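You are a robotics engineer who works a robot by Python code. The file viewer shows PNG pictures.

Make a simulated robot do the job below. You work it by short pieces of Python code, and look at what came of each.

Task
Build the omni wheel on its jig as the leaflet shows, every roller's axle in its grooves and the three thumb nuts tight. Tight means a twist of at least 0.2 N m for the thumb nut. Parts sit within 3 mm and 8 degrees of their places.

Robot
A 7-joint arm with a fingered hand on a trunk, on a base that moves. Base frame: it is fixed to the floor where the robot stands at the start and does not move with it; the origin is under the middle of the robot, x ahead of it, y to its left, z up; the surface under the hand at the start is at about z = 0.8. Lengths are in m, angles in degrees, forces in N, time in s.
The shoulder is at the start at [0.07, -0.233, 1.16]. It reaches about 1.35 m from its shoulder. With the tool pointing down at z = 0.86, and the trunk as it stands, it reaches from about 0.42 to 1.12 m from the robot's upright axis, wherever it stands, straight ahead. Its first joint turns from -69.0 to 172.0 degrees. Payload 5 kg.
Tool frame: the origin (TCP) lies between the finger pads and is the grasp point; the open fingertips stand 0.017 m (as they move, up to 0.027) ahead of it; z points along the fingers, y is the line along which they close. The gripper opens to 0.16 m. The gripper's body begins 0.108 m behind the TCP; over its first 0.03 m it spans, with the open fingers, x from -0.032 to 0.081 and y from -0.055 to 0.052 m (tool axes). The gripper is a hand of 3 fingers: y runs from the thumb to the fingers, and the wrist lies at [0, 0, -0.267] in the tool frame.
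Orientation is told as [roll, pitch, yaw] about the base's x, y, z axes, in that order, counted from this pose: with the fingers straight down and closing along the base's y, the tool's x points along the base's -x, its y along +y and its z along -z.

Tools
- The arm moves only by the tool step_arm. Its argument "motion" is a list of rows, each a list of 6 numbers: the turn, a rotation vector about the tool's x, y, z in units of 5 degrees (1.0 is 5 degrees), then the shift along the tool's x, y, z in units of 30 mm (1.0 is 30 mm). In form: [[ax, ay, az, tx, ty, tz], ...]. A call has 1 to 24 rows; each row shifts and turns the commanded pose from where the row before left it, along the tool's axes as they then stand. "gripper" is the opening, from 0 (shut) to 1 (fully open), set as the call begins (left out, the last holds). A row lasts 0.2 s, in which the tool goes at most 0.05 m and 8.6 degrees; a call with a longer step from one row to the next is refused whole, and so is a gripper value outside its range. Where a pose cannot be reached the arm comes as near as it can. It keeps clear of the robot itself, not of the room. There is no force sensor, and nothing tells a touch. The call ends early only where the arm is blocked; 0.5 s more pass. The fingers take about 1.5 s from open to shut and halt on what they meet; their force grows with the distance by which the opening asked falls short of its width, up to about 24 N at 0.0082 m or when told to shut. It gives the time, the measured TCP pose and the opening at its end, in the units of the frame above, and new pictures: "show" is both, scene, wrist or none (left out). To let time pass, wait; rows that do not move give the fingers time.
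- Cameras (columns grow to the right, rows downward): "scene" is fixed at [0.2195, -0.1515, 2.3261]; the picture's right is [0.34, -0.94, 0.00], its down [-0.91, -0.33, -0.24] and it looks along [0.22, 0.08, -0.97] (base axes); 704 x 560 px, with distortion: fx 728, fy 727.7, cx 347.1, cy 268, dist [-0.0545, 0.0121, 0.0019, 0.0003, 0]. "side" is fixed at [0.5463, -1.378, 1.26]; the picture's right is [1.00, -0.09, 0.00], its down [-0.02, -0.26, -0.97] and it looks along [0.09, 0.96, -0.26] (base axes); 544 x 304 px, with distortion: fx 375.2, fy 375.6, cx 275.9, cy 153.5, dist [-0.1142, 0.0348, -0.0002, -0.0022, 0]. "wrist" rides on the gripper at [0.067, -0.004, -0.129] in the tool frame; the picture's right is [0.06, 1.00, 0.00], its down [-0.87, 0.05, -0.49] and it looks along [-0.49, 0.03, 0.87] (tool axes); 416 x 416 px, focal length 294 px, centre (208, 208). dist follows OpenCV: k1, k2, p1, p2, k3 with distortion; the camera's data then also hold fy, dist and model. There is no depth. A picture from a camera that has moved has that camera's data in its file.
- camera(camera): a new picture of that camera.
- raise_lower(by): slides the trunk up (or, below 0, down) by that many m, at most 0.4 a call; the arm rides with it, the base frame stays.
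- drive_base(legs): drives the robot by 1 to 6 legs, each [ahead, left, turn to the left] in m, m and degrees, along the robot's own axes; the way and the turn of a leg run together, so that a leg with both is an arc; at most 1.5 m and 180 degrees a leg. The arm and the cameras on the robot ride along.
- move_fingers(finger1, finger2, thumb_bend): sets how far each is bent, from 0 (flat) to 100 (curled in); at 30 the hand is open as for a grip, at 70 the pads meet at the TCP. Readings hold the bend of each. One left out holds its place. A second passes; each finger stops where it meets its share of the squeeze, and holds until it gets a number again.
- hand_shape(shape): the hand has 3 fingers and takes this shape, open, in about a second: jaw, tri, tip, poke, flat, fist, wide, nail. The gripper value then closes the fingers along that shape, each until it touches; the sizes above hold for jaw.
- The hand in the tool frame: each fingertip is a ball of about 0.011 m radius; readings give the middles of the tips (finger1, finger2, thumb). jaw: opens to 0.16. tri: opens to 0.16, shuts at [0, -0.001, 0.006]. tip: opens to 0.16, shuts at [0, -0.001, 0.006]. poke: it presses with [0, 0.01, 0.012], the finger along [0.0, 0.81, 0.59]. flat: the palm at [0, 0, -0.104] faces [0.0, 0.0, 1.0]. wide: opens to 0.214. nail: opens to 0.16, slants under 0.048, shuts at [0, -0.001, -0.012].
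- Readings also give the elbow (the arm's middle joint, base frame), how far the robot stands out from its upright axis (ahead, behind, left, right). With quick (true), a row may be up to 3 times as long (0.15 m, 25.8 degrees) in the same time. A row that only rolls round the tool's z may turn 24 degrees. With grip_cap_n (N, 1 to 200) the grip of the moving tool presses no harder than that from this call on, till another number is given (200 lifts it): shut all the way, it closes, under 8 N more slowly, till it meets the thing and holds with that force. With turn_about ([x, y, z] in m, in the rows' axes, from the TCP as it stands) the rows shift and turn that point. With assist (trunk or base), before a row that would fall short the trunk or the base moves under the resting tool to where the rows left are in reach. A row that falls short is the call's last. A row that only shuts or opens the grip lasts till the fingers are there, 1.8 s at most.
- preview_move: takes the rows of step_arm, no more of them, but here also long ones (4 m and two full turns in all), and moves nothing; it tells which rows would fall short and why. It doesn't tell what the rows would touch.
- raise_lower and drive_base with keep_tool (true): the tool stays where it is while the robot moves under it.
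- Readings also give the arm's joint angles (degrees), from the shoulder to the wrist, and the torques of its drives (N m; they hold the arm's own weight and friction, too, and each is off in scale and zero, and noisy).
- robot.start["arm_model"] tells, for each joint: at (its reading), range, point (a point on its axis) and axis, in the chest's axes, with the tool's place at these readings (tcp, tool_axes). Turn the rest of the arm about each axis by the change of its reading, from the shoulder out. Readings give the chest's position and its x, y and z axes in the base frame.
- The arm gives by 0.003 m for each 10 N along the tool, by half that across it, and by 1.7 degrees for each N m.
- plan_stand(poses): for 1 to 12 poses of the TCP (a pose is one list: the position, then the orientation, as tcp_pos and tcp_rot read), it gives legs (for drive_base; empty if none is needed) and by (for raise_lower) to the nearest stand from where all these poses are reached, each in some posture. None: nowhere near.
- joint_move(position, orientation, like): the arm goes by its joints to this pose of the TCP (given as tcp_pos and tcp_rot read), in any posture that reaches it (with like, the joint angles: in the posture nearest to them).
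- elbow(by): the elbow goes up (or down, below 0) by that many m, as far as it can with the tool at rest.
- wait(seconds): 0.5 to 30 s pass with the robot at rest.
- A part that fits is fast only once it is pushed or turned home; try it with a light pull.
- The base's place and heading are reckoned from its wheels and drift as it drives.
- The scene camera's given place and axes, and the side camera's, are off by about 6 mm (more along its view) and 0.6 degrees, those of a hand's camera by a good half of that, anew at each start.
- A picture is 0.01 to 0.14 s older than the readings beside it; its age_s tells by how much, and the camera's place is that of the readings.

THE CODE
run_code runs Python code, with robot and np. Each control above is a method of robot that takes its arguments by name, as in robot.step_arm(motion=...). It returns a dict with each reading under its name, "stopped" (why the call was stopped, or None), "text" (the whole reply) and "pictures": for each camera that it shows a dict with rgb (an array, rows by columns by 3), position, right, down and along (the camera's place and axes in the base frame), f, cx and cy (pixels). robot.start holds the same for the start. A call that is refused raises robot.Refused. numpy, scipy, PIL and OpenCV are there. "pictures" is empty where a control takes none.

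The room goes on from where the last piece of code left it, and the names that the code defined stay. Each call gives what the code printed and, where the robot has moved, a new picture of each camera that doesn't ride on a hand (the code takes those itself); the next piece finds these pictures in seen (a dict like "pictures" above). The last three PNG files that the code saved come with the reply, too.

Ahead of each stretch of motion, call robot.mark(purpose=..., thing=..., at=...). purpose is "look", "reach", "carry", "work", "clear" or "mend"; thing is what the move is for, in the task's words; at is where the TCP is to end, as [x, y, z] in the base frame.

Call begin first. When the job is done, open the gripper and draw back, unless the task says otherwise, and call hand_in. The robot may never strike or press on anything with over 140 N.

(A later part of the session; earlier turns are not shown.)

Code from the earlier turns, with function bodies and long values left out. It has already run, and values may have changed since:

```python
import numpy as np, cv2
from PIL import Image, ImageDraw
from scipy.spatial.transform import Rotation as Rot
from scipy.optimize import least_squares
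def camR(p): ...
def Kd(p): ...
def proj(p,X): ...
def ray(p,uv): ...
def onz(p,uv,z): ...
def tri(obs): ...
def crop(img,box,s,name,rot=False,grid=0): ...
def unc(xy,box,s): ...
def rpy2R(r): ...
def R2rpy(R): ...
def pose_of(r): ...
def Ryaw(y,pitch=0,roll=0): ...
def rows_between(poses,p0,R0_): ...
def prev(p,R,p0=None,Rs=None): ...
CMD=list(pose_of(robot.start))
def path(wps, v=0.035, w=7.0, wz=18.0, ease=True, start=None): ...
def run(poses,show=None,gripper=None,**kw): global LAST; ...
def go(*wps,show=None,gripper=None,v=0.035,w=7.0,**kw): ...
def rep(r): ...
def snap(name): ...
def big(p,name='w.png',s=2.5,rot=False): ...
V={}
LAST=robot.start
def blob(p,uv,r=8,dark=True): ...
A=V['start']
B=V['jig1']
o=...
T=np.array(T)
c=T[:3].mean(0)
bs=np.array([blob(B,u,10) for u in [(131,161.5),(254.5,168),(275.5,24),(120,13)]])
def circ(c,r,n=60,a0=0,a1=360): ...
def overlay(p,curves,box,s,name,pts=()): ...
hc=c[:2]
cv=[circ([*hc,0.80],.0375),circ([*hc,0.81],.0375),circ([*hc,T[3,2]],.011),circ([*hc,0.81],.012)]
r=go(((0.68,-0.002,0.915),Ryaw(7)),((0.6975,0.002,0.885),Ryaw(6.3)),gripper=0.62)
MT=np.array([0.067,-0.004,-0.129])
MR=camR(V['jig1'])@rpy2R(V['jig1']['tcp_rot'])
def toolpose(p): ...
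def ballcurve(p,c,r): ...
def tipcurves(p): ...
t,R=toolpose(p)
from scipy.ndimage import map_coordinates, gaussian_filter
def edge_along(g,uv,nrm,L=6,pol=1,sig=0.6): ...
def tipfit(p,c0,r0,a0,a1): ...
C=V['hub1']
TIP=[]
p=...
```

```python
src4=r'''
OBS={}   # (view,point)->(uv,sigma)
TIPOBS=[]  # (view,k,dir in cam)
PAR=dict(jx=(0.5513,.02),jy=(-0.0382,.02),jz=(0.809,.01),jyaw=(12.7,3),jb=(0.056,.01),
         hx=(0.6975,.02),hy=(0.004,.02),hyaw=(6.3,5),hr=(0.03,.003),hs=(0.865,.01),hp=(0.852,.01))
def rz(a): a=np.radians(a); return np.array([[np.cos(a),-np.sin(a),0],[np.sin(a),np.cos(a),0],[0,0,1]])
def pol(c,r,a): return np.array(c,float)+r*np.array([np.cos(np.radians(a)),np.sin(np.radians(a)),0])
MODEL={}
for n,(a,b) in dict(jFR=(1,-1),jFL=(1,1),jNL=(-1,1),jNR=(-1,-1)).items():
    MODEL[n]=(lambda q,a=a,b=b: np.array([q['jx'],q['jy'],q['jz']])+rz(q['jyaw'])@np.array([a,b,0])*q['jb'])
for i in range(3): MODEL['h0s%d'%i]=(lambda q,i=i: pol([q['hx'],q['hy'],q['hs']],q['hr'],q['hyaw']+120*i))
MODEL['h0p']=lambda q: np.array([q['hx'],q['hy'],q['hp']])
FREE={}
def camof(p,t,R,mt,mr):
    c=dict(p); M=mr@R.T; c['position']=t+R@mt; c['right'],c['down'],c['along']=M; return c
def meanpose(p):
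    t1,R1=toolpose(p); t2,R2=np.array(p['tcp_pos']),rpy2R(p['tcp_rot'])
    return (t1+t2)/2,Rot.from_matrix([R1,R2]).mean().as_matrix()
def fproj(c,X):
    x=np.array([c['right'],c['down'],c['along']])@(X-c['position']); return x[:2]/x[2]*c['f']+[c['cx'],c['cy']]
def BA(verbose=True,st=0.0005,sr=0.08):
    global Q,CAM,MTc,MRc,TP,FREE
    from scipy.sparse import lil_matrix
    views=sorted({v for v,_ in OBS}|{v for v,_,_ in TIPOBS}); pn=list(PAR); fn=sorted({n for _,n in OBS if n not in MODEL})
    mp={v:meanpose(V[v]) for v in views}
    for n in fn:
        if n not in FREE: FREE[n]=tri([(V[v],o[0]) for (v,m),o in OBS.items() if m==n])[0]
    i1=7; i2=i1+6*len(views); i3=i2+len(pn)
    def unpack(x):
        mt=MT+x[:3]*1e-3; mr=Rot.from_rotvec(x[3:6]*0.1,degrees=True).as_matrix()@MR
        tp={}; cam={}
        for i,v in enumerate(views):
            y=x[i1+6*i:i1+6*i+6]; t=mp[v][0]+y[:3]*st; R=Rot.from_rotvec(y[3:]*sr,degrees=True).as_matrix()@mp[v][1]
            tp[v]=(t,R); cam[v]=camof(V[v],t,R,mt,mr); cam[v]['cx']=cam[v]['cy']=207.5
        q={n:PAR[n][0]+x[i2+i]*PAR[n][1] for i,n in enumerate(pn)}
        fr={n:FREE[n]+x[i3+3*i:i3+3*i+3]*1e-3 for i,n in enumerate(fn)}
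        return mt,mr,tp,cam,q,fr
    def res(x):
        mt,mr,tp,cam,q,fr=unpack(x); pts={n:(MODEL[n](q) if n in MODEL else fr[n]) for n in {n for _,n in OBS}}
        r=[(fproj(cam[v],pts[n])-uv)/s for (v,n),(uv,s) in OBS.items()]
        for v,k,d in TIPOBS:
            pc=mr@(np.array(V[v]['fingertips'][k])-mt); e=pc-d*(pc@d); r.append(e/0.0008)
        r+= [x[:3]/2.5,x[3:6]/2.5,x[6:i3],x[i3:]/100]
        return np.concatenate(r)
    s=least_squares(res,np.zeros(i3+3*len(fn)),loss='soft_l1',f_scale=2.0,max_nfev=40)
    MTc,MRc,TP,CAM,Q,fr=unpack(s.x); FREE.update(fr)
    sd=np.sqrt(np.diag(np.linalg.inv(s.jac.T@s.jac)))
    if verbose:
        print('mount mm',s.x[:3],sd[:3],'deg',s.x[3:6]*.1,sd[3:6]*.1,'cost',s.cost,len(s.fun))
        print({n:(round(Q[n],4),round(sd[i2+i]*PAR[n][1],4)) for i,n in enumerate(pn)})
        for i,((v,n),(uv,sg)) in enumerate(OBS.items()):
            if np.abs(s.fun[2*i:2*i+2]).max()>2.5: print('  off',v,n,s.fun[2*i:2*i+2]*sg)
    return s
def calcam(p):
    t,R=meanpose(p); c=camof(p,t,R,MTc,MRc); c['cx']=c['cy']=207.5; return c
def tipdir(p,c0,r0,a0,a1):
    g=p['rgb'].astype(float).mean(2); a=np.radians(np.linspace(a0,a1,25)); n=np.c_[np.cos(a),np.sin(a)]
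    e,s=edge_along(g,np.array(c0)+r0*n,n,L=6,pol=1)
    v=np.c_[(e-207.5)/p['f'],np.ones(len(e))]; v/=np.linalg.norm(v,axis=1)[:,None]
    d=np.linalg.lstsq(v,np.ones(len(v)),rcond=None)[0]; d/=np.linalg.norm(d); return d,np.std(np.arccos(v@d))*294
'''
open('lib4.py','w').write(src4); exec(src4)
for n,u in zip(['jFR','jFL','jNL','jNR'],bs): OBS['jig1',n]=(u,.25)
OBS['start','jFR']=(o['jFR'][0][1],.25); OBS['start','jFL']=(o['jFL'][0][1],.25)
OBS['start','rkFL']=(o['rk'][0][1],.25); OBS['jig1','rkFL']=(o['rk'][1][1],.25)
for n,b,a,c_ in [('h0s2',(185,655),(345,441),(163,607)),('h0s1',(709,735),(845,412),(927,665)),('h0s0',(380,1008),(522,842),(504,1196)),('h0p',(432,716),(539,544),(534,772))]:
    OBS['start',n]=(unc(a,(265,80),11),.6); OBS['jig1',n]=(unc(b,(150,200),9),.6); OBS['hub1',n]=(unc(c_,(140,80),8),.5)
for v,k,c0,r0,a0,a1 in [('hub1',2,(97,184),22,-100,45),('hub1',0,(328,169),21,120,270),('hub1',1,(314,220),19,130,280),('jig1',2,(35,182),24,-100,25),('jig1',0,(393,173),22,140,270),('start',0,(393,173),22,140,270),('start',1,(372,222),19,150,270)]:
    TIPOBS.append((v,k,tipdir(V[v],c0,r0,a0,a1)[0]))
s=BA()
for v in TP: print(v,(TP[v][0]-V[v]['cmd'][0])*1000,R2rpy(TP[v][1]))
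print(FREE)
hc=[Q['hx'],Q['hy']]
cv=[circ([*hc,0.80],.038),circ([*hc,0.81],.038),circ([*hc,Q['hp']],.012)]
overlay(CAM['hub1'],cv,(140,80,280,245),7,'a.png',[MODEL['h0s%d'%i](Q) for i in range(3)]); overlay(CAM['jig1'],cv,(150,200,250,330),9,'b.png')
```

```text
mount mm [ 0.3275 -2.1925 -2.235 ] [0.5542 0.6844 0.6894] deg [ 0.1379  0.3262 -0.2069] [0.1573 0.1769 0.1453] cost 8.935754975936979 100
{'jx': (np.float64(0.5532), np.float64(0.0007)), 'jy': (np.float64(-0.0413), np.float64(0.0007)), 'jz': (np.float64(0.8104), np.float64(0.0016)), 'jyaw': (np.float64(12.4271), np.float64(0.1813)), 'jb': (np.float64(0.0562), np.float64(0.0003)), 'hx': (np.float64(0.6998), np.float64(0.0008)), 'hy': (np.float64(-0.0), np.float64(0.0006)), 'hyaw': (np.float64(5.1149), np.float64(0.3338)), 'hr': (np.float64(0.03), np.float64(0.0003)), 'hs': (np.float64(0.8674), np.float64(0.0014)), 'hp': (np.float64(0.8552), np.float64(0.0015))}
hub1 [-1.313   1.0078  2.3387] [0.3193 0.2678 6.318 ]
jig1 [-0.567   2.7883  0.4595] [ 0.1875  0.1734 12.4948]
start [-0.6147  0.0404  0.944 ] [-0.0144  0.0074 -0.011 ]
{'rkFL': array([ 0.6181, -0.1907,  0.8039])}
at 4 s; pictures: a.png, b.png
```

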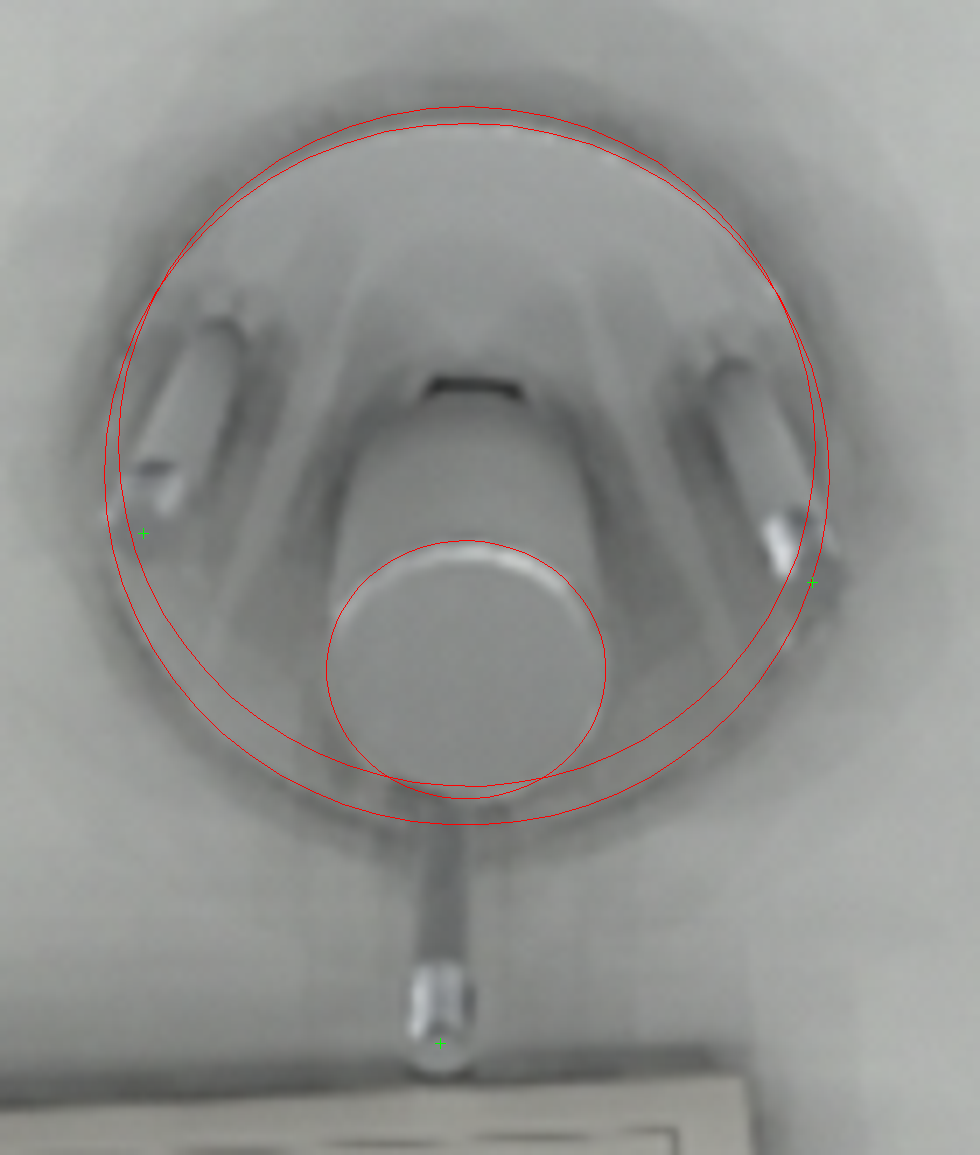

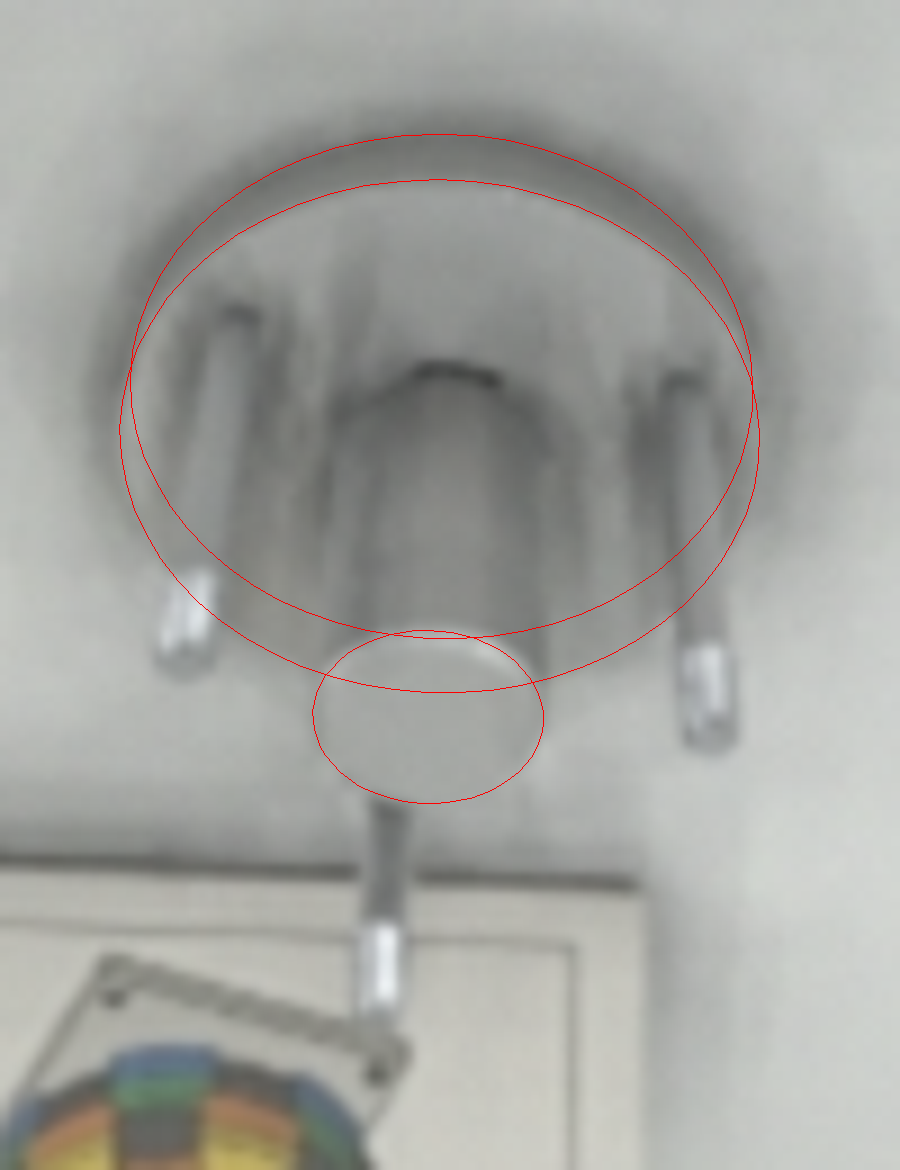

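```python
CMD[0]=CMD[0]+np.array([-.001,.0015,.0018]); CMD[1]=Rot.from_euler('xyz',[.25,.22,0],degrees=True).as_matrix()@CMD[1]
r=go(((0.6998,0.0005,0.86),Ryaw(5.1)),((0.6998,0.0005,0.8175),Ryaw(5.1)),v=0.02)
rep(r); p=snap('hub2')
r=run([(CMD[0].copy(),CMD[1].copy())],gripper=0.0)
rep(r); p=snap('hub3')
overlay(calcam(p),cv,(0,0,416,416),3,'a.png',[MODEL['h0s%d'%i](Q) for i in range(3)])
```

```text
t 5.8 tcp [0.7011, 0.001, 0.8173] [0.4, -0.3, 5.0] err mm [ 1.3  0.5 -0.2] w 0.0973 bend [45.0, 45.0, 46.0]
  tips [[0.015, 0.0596, 0.0062], [-0.0148, 0.0606, 0.0059], [0.0003, -0.0617, 0.005]]
  q [113.8, 17.6, -119.8, 108.7, -61.7, 14.1, 83.9] tau [31.48, -0.86, 11.32, -0.49, 0.08, -0.1, 0.04]
t 6.7 tcp [0.7012, 0.0014, 0.8171] [0.4, -0.3, 5.0] err mm [ 1.4  0.9 -0.4] w 0.0844 bend [49.0, 49.0, 49.0]
  tips [[0.0152, 0.0532, 0.0052], [-0.015, 0.0517, 0.0061], [-0.0009, -0.055, 0.0049]]
  q [113.8, 17.5, -119.8, 108.8, -61.8, 14.1, 83.9] tau [32.12, 0.25, 10.45, 0.02, -0.34, -0.02, 0.07]
at 7 s; pictures: scene, side, a.png
```

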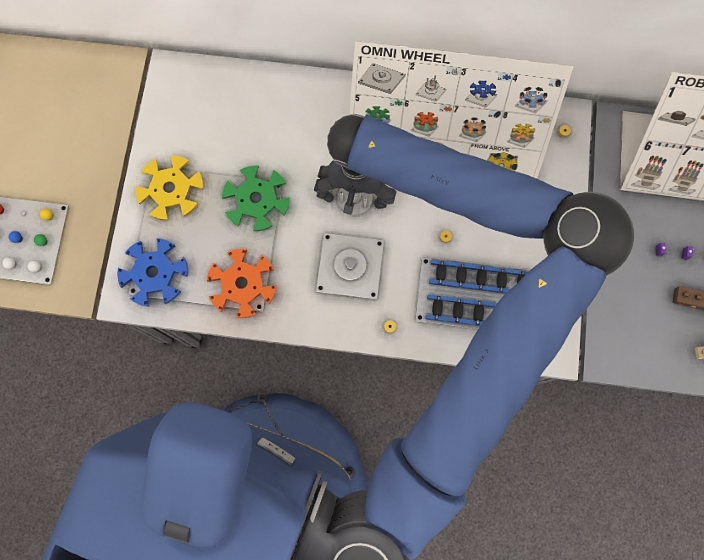

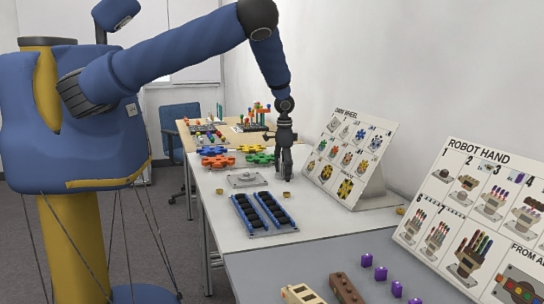

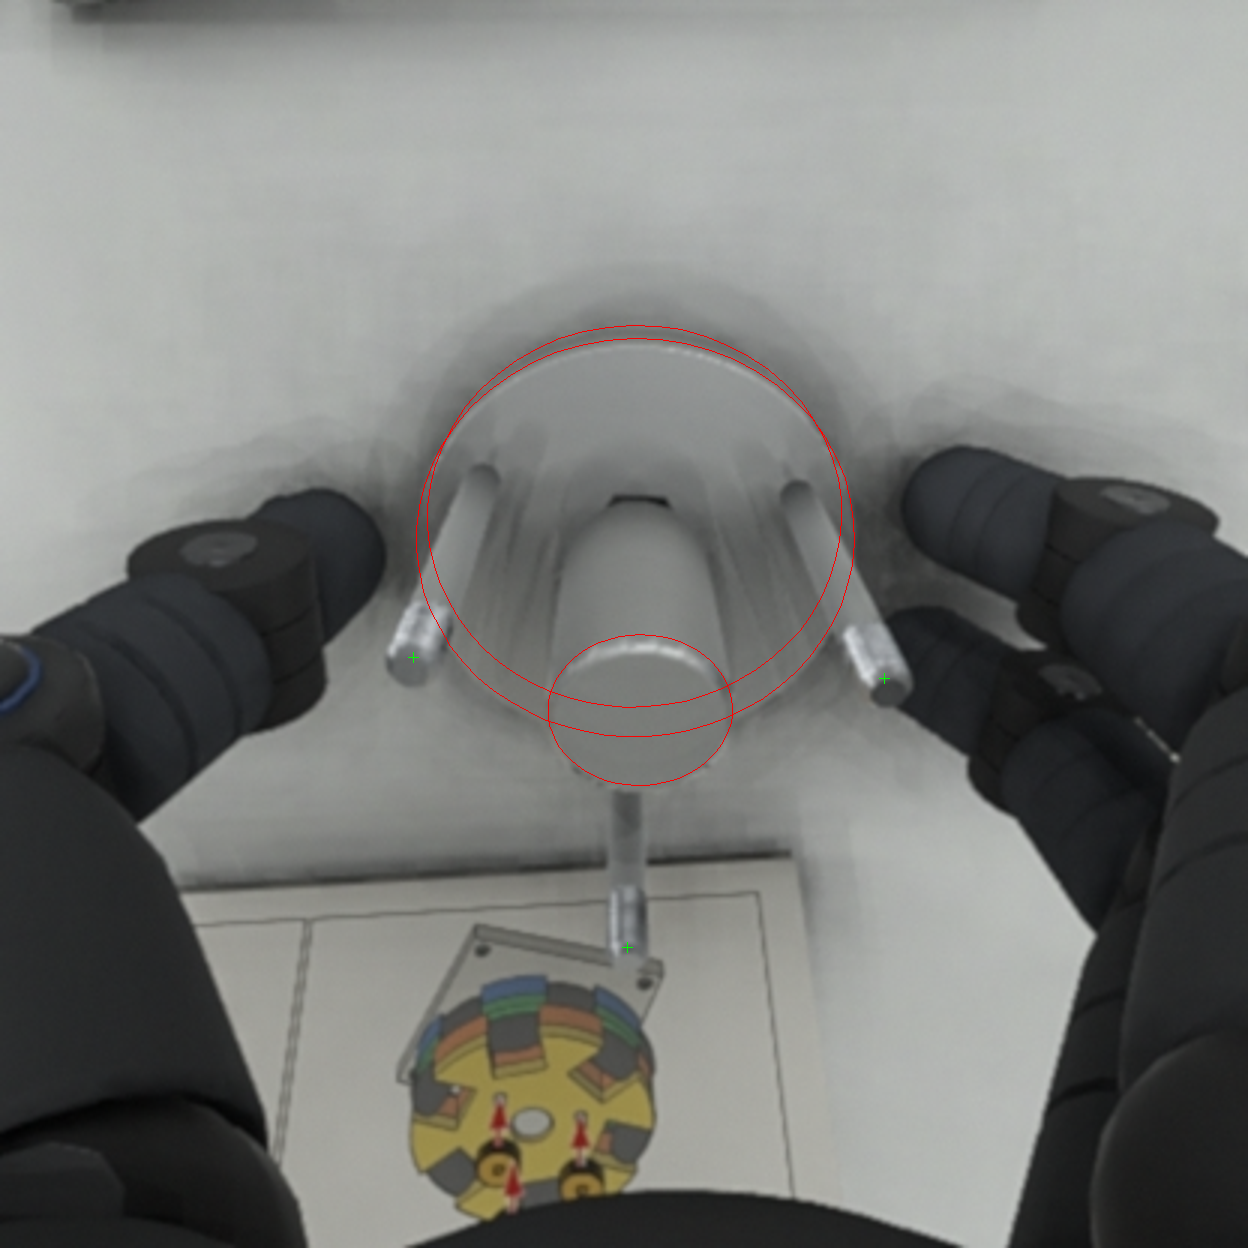

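```python
print(r['text'])
p=snap('hub4')
overlay(calcam(p),cv,(0,60,416,330),3,'a.png',[MODEL['h0s%d'%i](Q) for i in range(3)])
crop(seen['side']['rgb'],(255,125,315,190),16,'b.png')
```

```text
time_s: 6.7
tcp_pos: [0.7012, 0.0014, 0.8171]
tcp_rot: [0.4, -0.3, 5.0]
grip_width: 0.0844
shape: jaw
bend: [49.0, 49.0, 49.0]
fingertips: [[0.0152, 0.0532, 0.0052], [-0.015, 0.0517, 0.0061], [-0.0009, -0.055, 0.0049]]
joint angles: [113.8, 17.5, -119.8, 108.8, -61.8, 14.1, 83.9]
joint torques: [32.12, 0.25, 10.45, 0.02, -0.34, -0.02, 0.07]
elbow: [0.5767, -0.3712, 1.363]
joints allow a turn about the tool's z of: [90.0, -260.0]
trunk travel left (down, up): [-0.55, 0.39]
robot x, y, heading: [0.0003, 0.0025, -0.1]
stands out: [0.746, 0.28, 0.28, 0.462]
chest position: [0.0056, -0.0039, 1.159]
chest axes: [[1.0, 0.0001, -0.0044], [-0.0001, 1.0, 0.0023], [0.0044, -0.0023, 1.0]]
at 7 s; pictures: a.png, b.png
```

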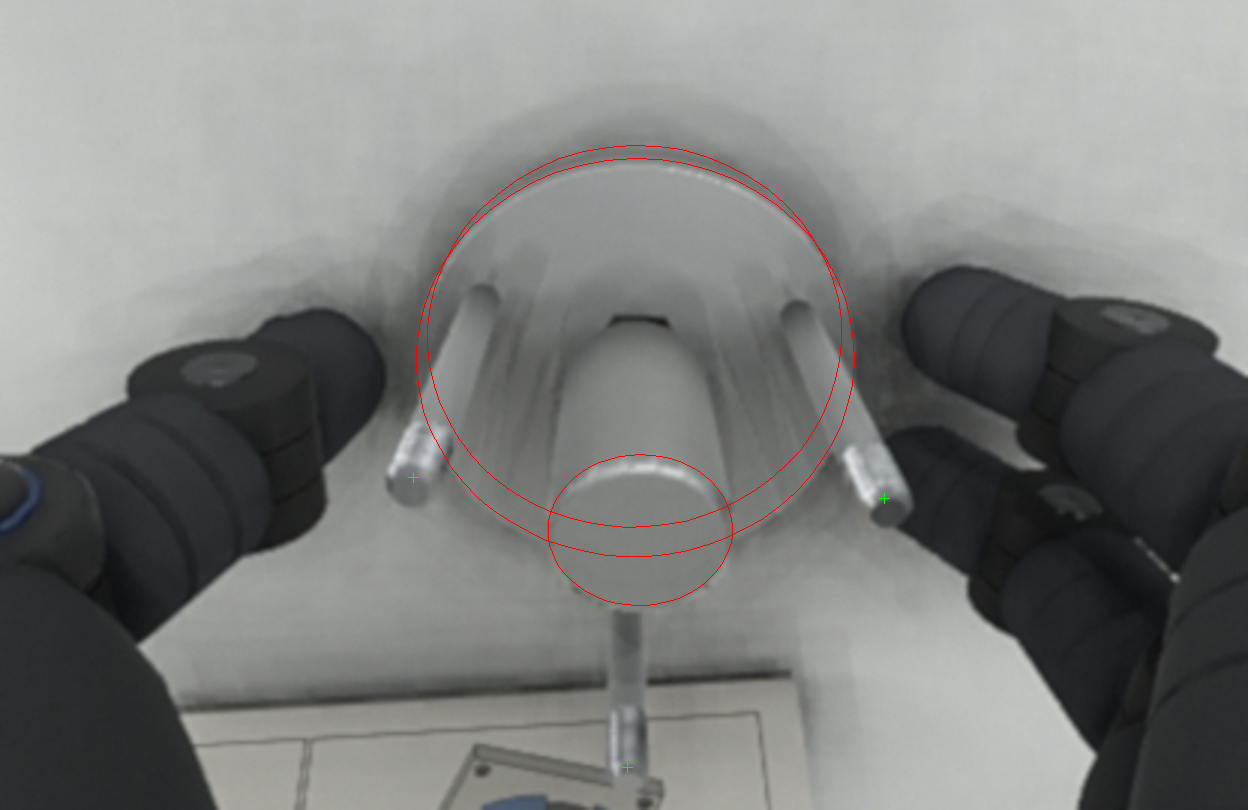

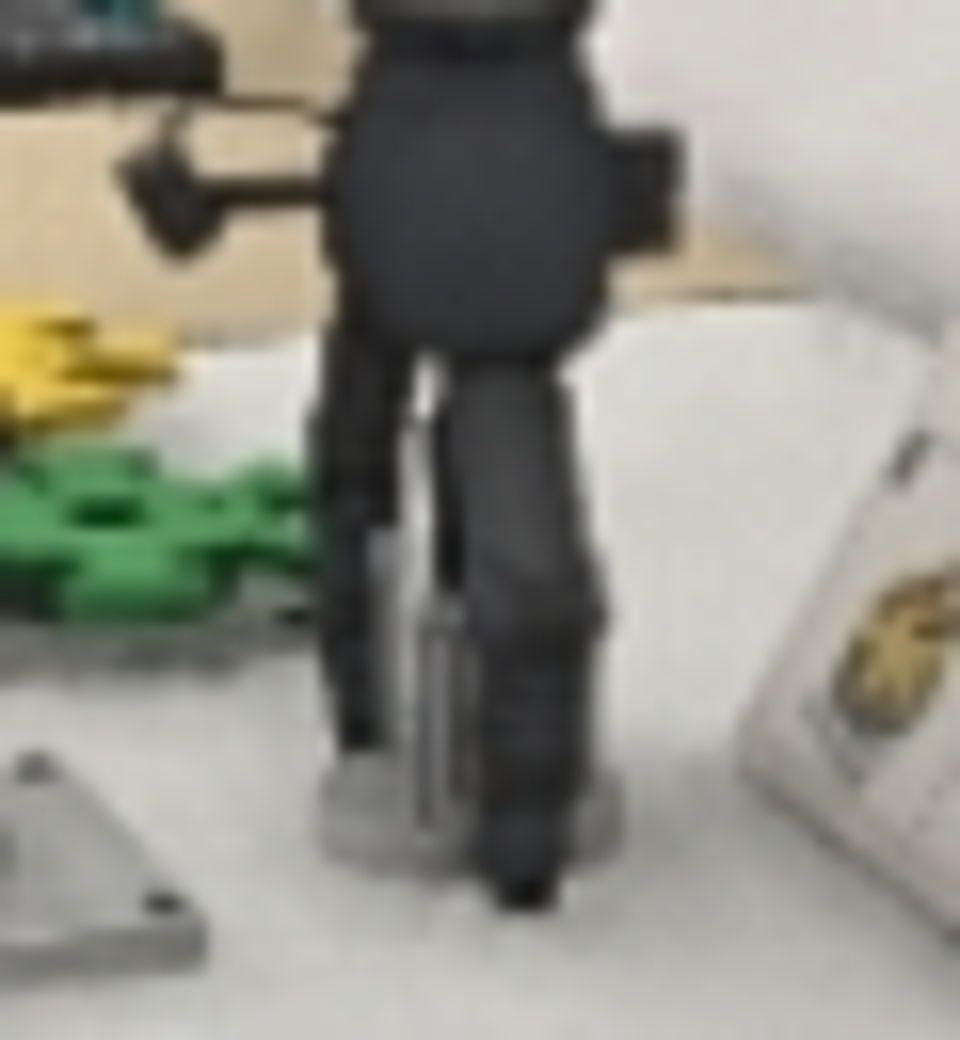

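```python
def hold(n=1): return [(CMD[0].copy(),CMD[1].copy())]*n
def shift(d,n=1):
    d=np.array(d,float); return [(CMD[0]+d*(i+1)/n,CMD[1].copy()) for i in range(n)]
ps=shift((0,0,0.0015)); r=run(ps*3,gripper=0.0)
rep(r); p=snap('hub5')
overlay(calcam(p),cv,(0,60,416,330),3,'a.png',[MODEL['h0s%d'%i](Q) for i in range(3)])
```

```text
t 7.8 tcp [0.6991, 0.0002, 0.8181] [0.2, -0.2, 5.0] err mm [-0.7 -0.3 -0.9] w 0.0717 bend [53.0, 53.0, 51.0]
  tips [[0.0154, 0.0444, 0.0062], [-0.0155, 0.0454, 0.0059], [0.0003, -0.0488, 0.0044]]
  q [114.2, 17.2, -120.2, 108.9, -61.4, 14.3, 84.3] tau [32.56, 0.53, 10.95, -1.32, -0.32, 0.17, -0.1]
at 8 s; pictures: scene, side, a.png
```

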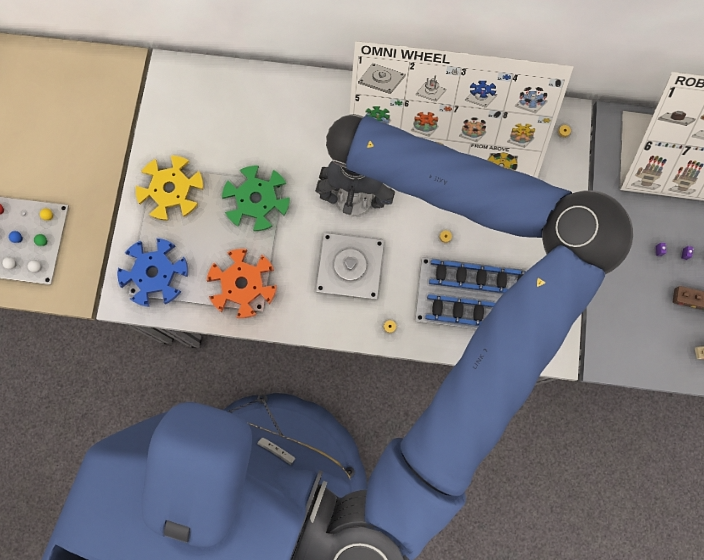

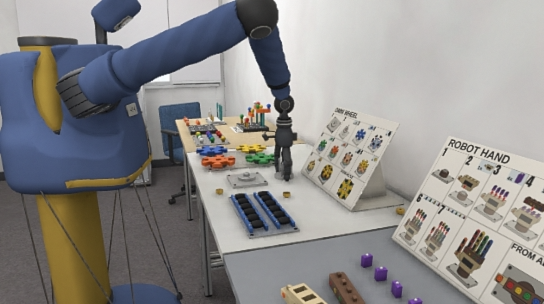

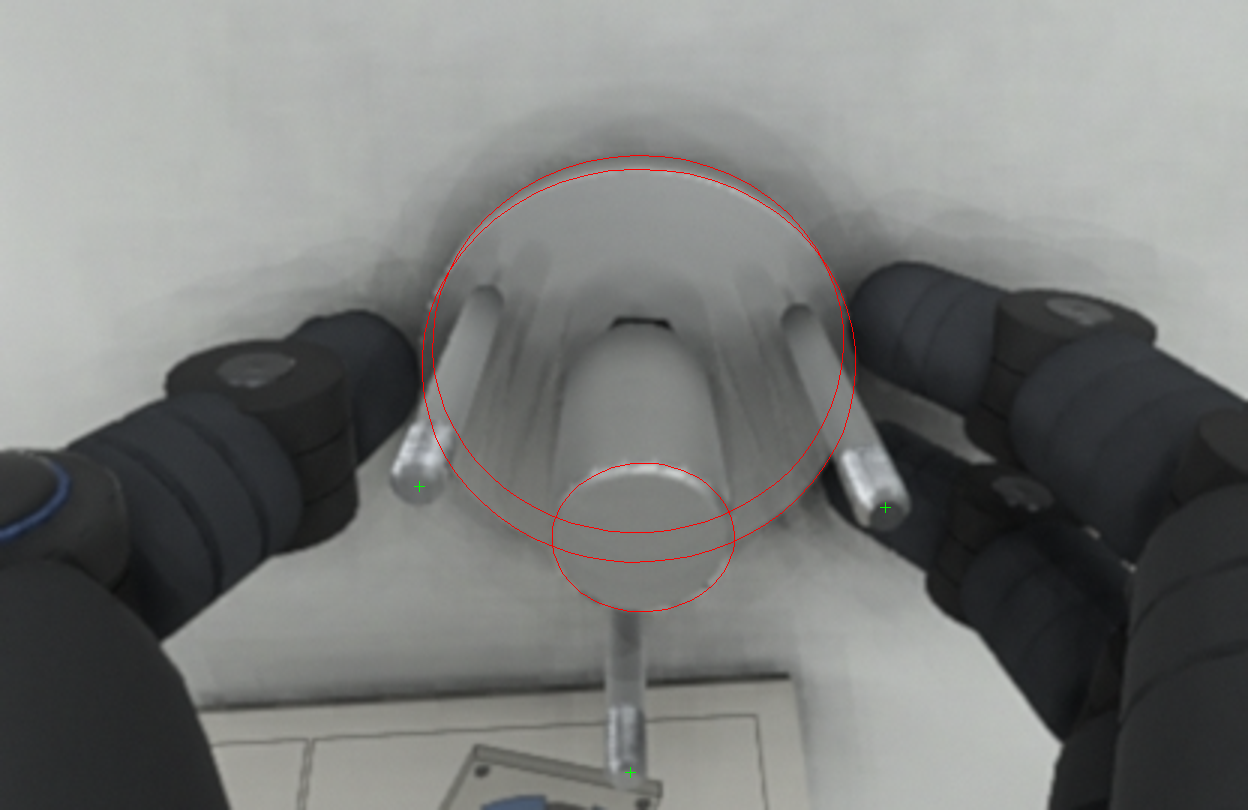

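```python
robot.mark(purpose='carry',thing='hub',at=[0.5532,-0.0413,0.836])
z0=CMD[0].copy()
r=run([(z0+np.array([0,0,d]),CMD[1].copy()) for d in (0.002,0.006,0.012,0.02)])
rep(r); p=snap('hub6')
a=V['hub5']['rgb'][60:330]; b=p['rgb'][60:330]
Image.fromarray(np.vstack([a,b])).resize((416*2,540*2),Image.BICUBIC).save('a.png')
crop(p['rgb'],(115,100,315,330),6,'b.png',grid=10)
```

```text
t 9.0 tcp [0.701, 0.0001, 0.8386] [0.0, -0.3, 5.0] err mm [ 1.2 -0.4 -0.4] w 0.067 bend [54.0, 54.0, 53.0]
  tips [[0.0144, 0.0432, 0.0058], [-0.0144, 0.0427, 0.0062], [0.0, -0.0461, 0.0049]]
  q [115.5, 17.5, -119.3, 108.9, -62.5, 15.7, 84.1] tau [34.49, 0.07, 13.14, -2.6, 0.11, 0.19, -0.02]
at 9 s; pictures: scene, side, a.png, b.png
```

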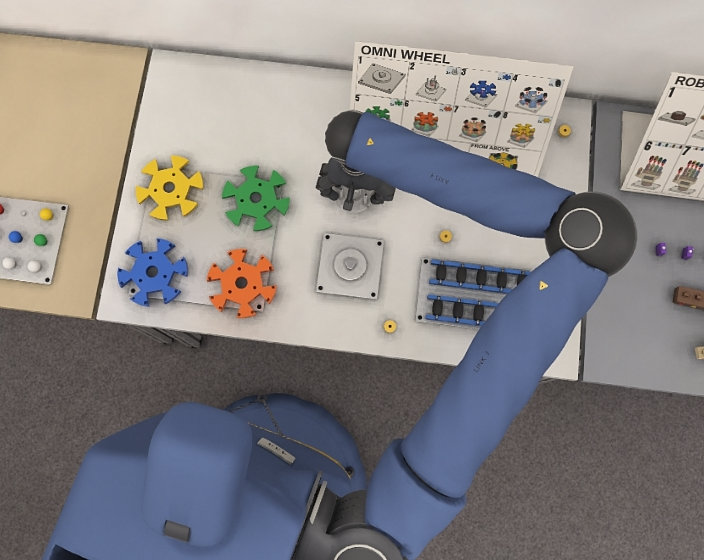

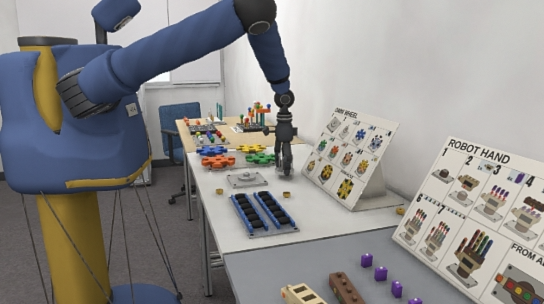

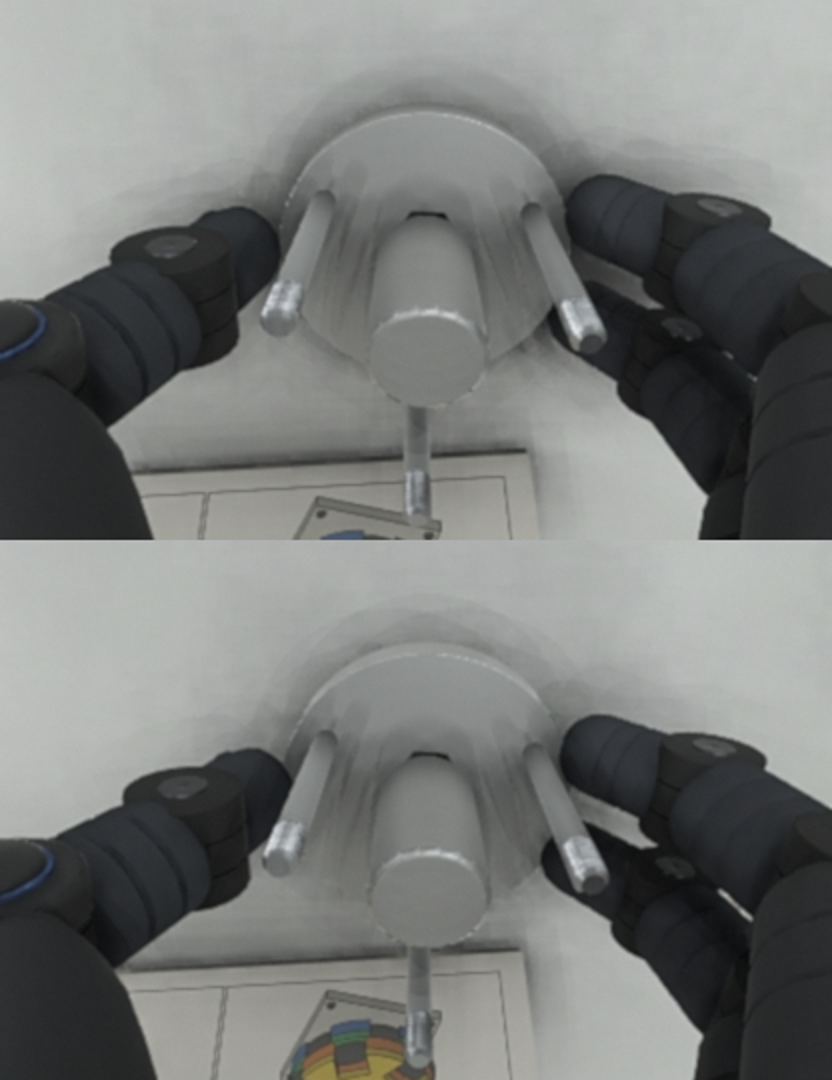

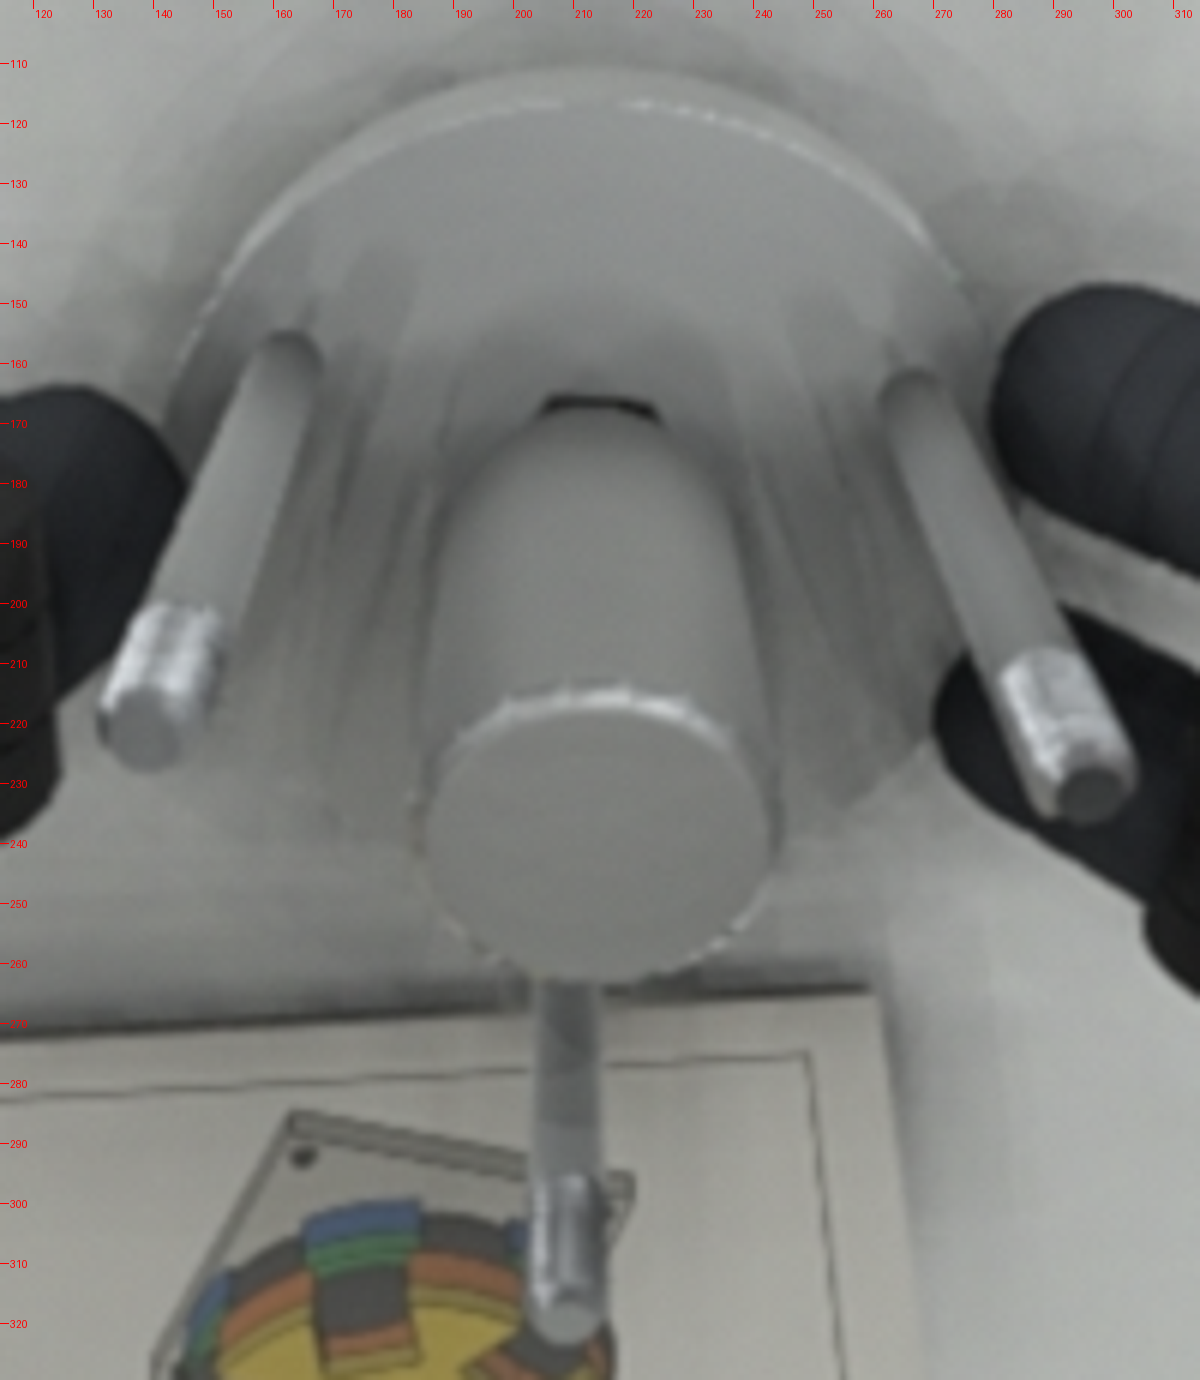

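```python
r=go(((0.69,-0.003,0.858),Ryaw(5.6)),((0.58,-0.034,0.86),Ryaw(11.4)),((0.5532,-0.041,0.853),Ryaw(12.4)),v=0.028)
rep(r); p=snap('hub7')
J=[Q['jx'],Q['jy']]
overlay(calcam(p),[circ([*J,0.818],.034)],(0,0,416,416),3,'a.png',[MODEL[n](Q) for n in ['jFR','jFL','jNL','jNR']])
crop(p['rgb'],(115,100,315,330),6,'b.png',grid=10)
```

```text
t 10.8 tcp [0.5529, -0.0413, 0.8527] [0.1, -0.4, 12.3] err mm [-0.3 -0.3 -0.3] w 0.067 bend [54.0, 54.0, 53.0]
  tips [[0.0144, 0.0432, 0.0058], [-0.0144, 0.0427, 0.0062], [0.0, -0.0461, 0.0049]]
  q [119.0, 23.5, -116.8, 130.2, -62.3, 10.7, 90.9] tau [29.07, -1.44, 11.68, -0.69, 0.15, 0.02, -0.03]
at 11 s; pictures: scene, side, a.png, b.png
```

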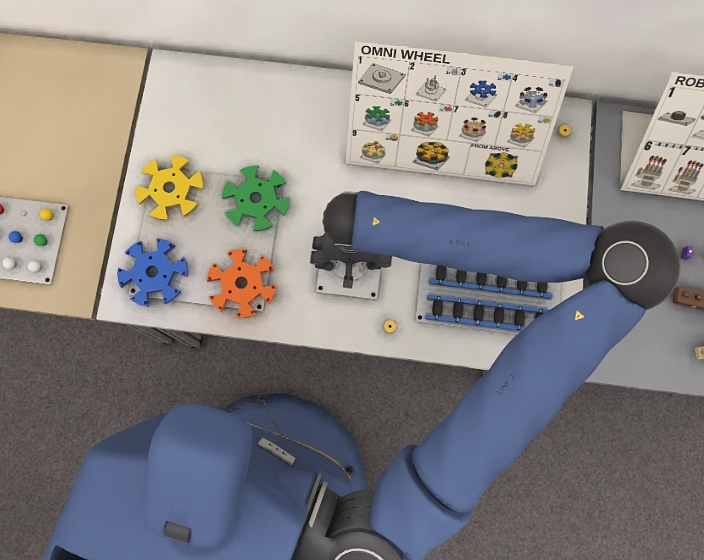

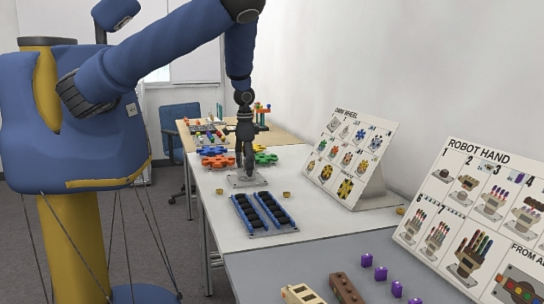

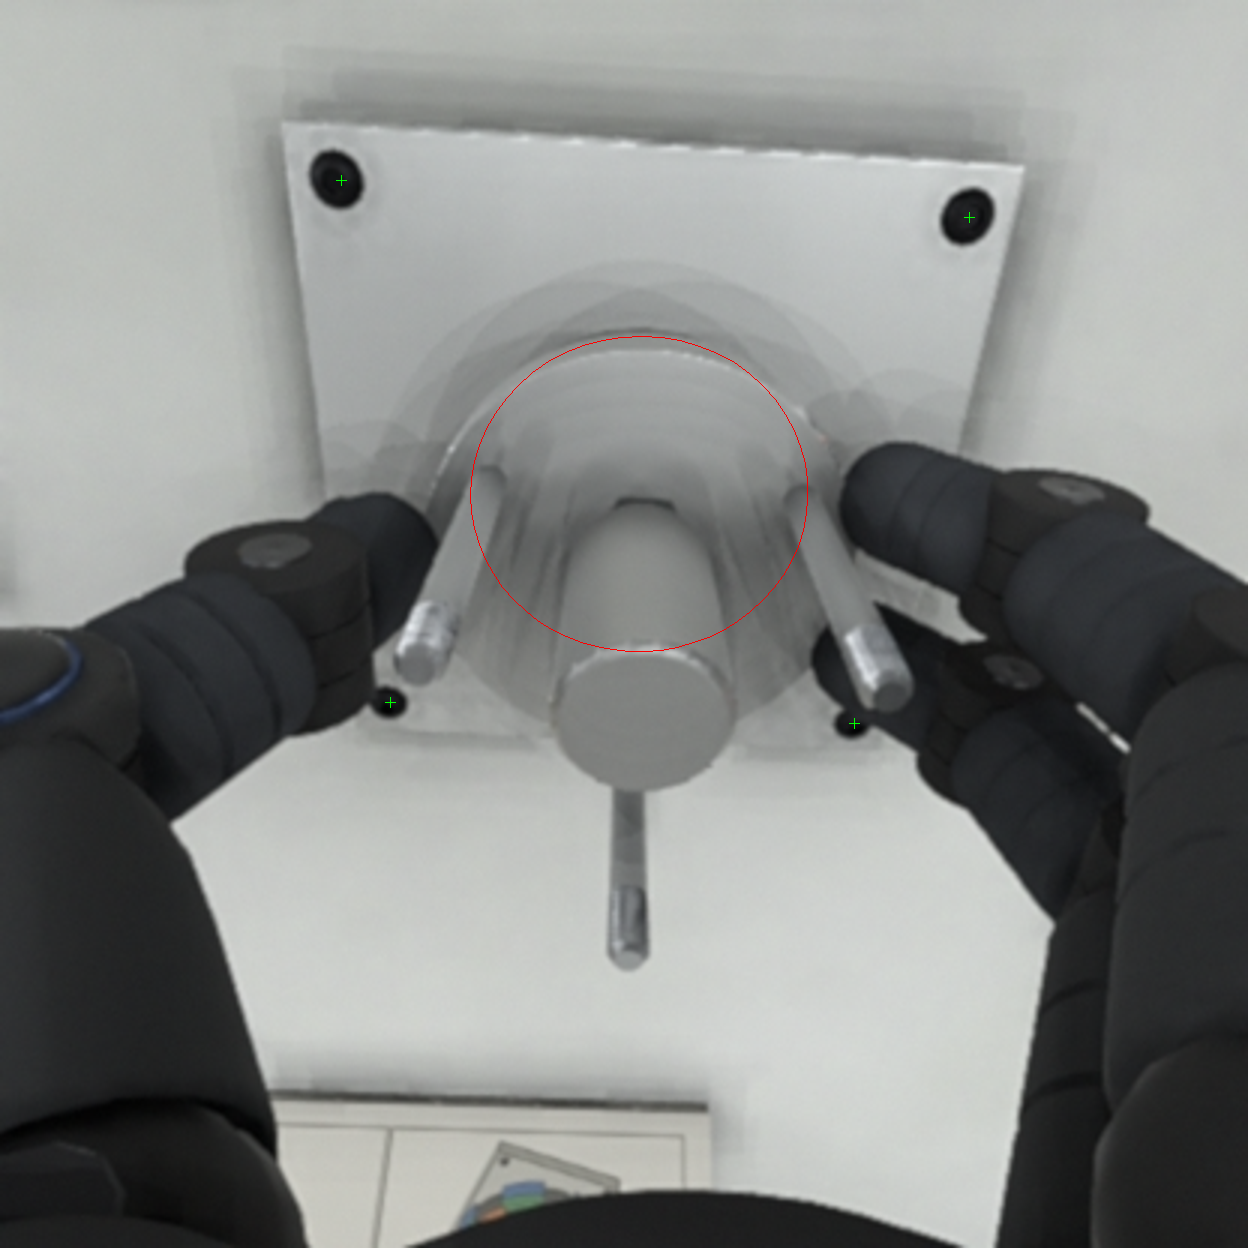

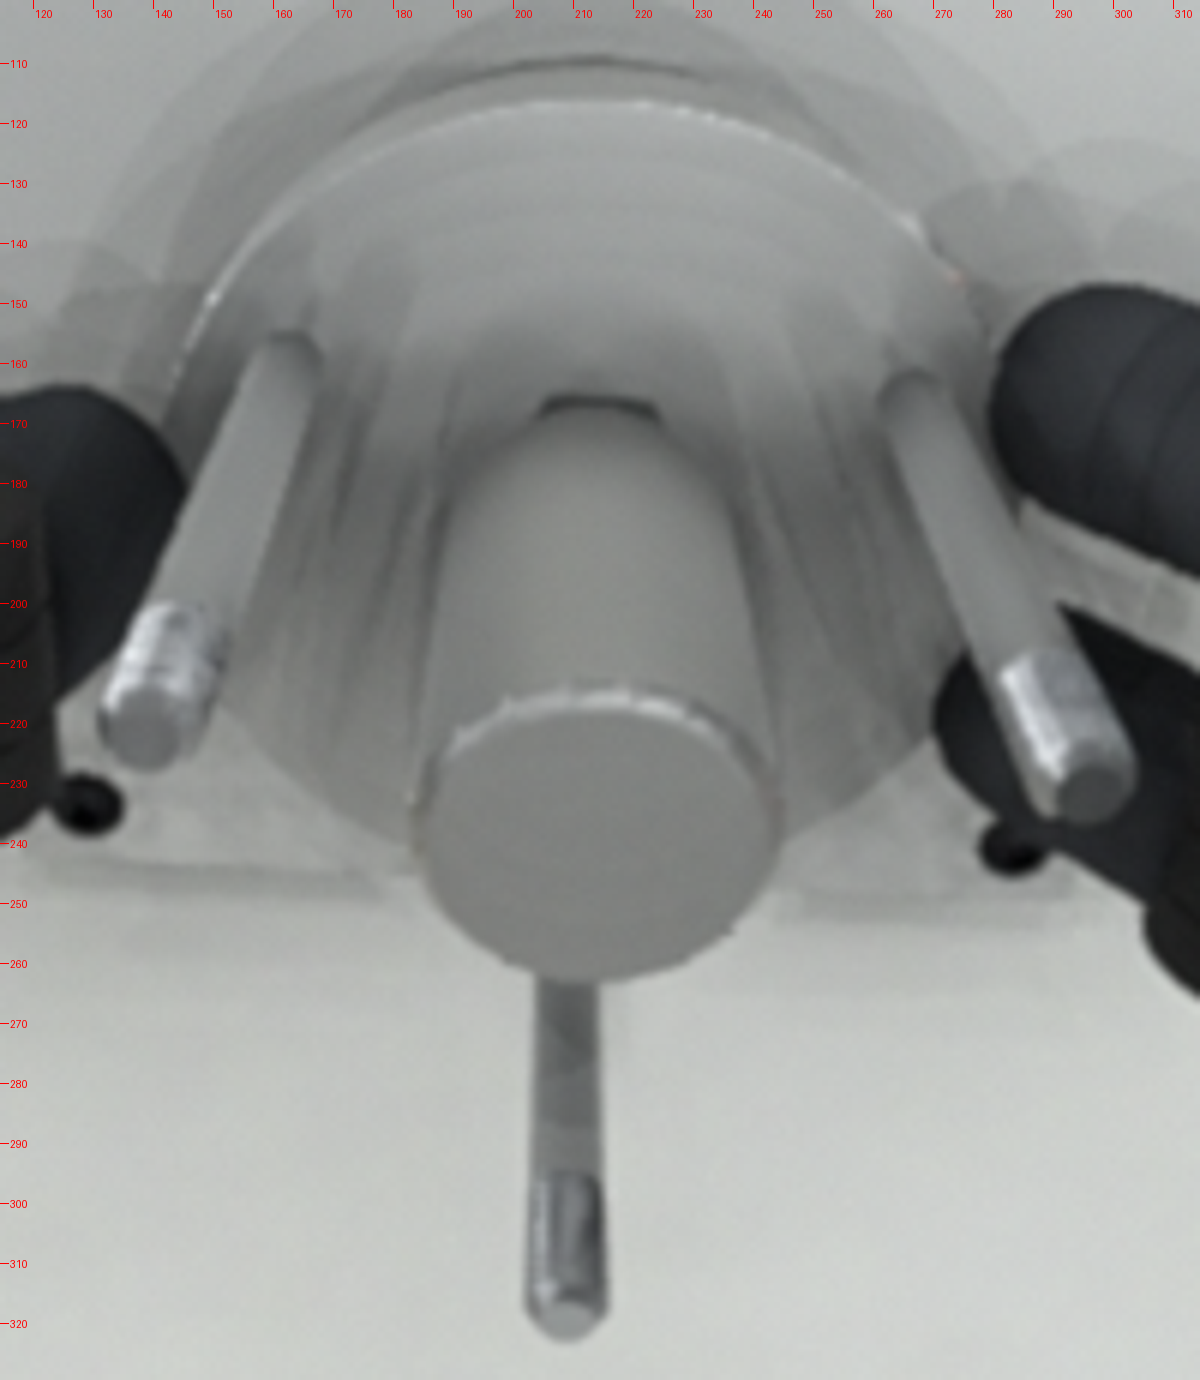

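```python
p=V['hub7']
OBS['hub7','jNR']=(blob(p,(112,59.5),14),.25); OBS['hub7','jNL']=(blob(p,(322,71.5),14),.25)
OBS['hub7','jFR']=(unc((87,804),(115,100),6),.5); OBS['hub7','jFL']=(unc((1013,847),(115,100),6),.6)
for n,xy in [('h0s2',(407,487)),('h0s1',(889,511)),('h0s0',(627,778)),('h0p',(640,541))]: OBS['hub4',n]=(unc(xy,(0,60),3),.8)
TIPOBS.append(('hub7',0,tipdir(p,(301,168),21,140,280)[0]))
s=BA()
c=CAM['hub7']; J=[Q['jx'],Q['jy']]
hs=Q['hs']-0.81; hp=Q['hp']-0.81
loc=np.array([pol([0,0,hs],.03,120*i) for i in range(3)]+[[0,0,hp]])
uv=unc([(567,1320),(1088,792),(143,730),(597,846)],(115,100),6)
rim=unc([(212,298),(350,170),(470,118),(600,101),(740,122),(850,175),(915,228),(957,278),(250,733),(400,842),(850,808),(920,750)],(115,100),6)
def f(x):
    R=Rot.from_euler('xyz',x[3:],degrees=True).as_matrix(); t=x[:3]
    r=(proj(c,loc@R.T+t)-uv).ravel()
    v=ray(c,rim); n=R[:,2]; X=c['position']+v*(((t-c['position'])@n)/(v@n))[:,None]
    return np.r_[r,(np.linalg.norm(X-t,axis=1)-.0377)*1900,x[3:5]/1.5]
s=least_squares(f,[*J,.844,0,0,12.4],x_scale=[.001]*3+[1]*3); print(s.x,s.fun); print('hub-jig mm',(s.x[:2]-J)*1000,s.x[5]-Q['jyaw'])
print((TP['hub7'][0]-CMD[0])*1000)
cj=CAM['jig1']
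overlay(cj,[circ([*J,0.818],.034),circ([*J,0.81],.034),circ([*J,0.826],.008)],(140,45,250,155),9,'a.png')
```

```text
mount mm [ 0.5877 -2.2784 -2.1399] [0.4893 0.5788 0.6765] deg [ 0.2524  0.3057 -0.1354] [0.1213 0.1436 0.1294] cost 12.956839408516478 131
{'jx': (np.float64(0.5535), np.float64(0.0005)), 'jy': (np.float64(-0.0416), np.float64(0.0005)), 'jz': (np.float64(0.811), np.float64(0.0012)), 'jyaw': (np.float64(12.5136), np.float64(0.1528)), 'jb': (np.float64(0.0561), np.float64(0.0002)), 'hx': (np.float64(0.6995), np.float64(0.0007)), 'hy': (np.float64(-0.0003), np.float64(0.0005)), 'hyaw': (np.float64(5.1316), np.float64(0.2723)), 'hr': (np.float64(0.0299), np.float64(0.0002)), 'hs': (np.float64(0.8687), np.float64(0.0011)), 'hp': (np.float64(0.8563), np.float64(0.0012))}
[ 0.5536 -0.041   0.8454  0.5472 -0.6624 11.8024] [-0.4989  0.1408  0.2747 -0.4692  0.0285  0.209  -0.0772  0.5428  0.9127 -0.1281 -0.2096 -0.208   0.0126 -0.0073  0.0226  0.0007  0.2811 -0.2393  0.2738
  0.3522  0.3648 -0.4416]
hub-jig mm [0.0645 0.6014] -0.7112837574369149
[-0.1915 -0.3227  0.5931]
at 11 s; pictures: a.png
```

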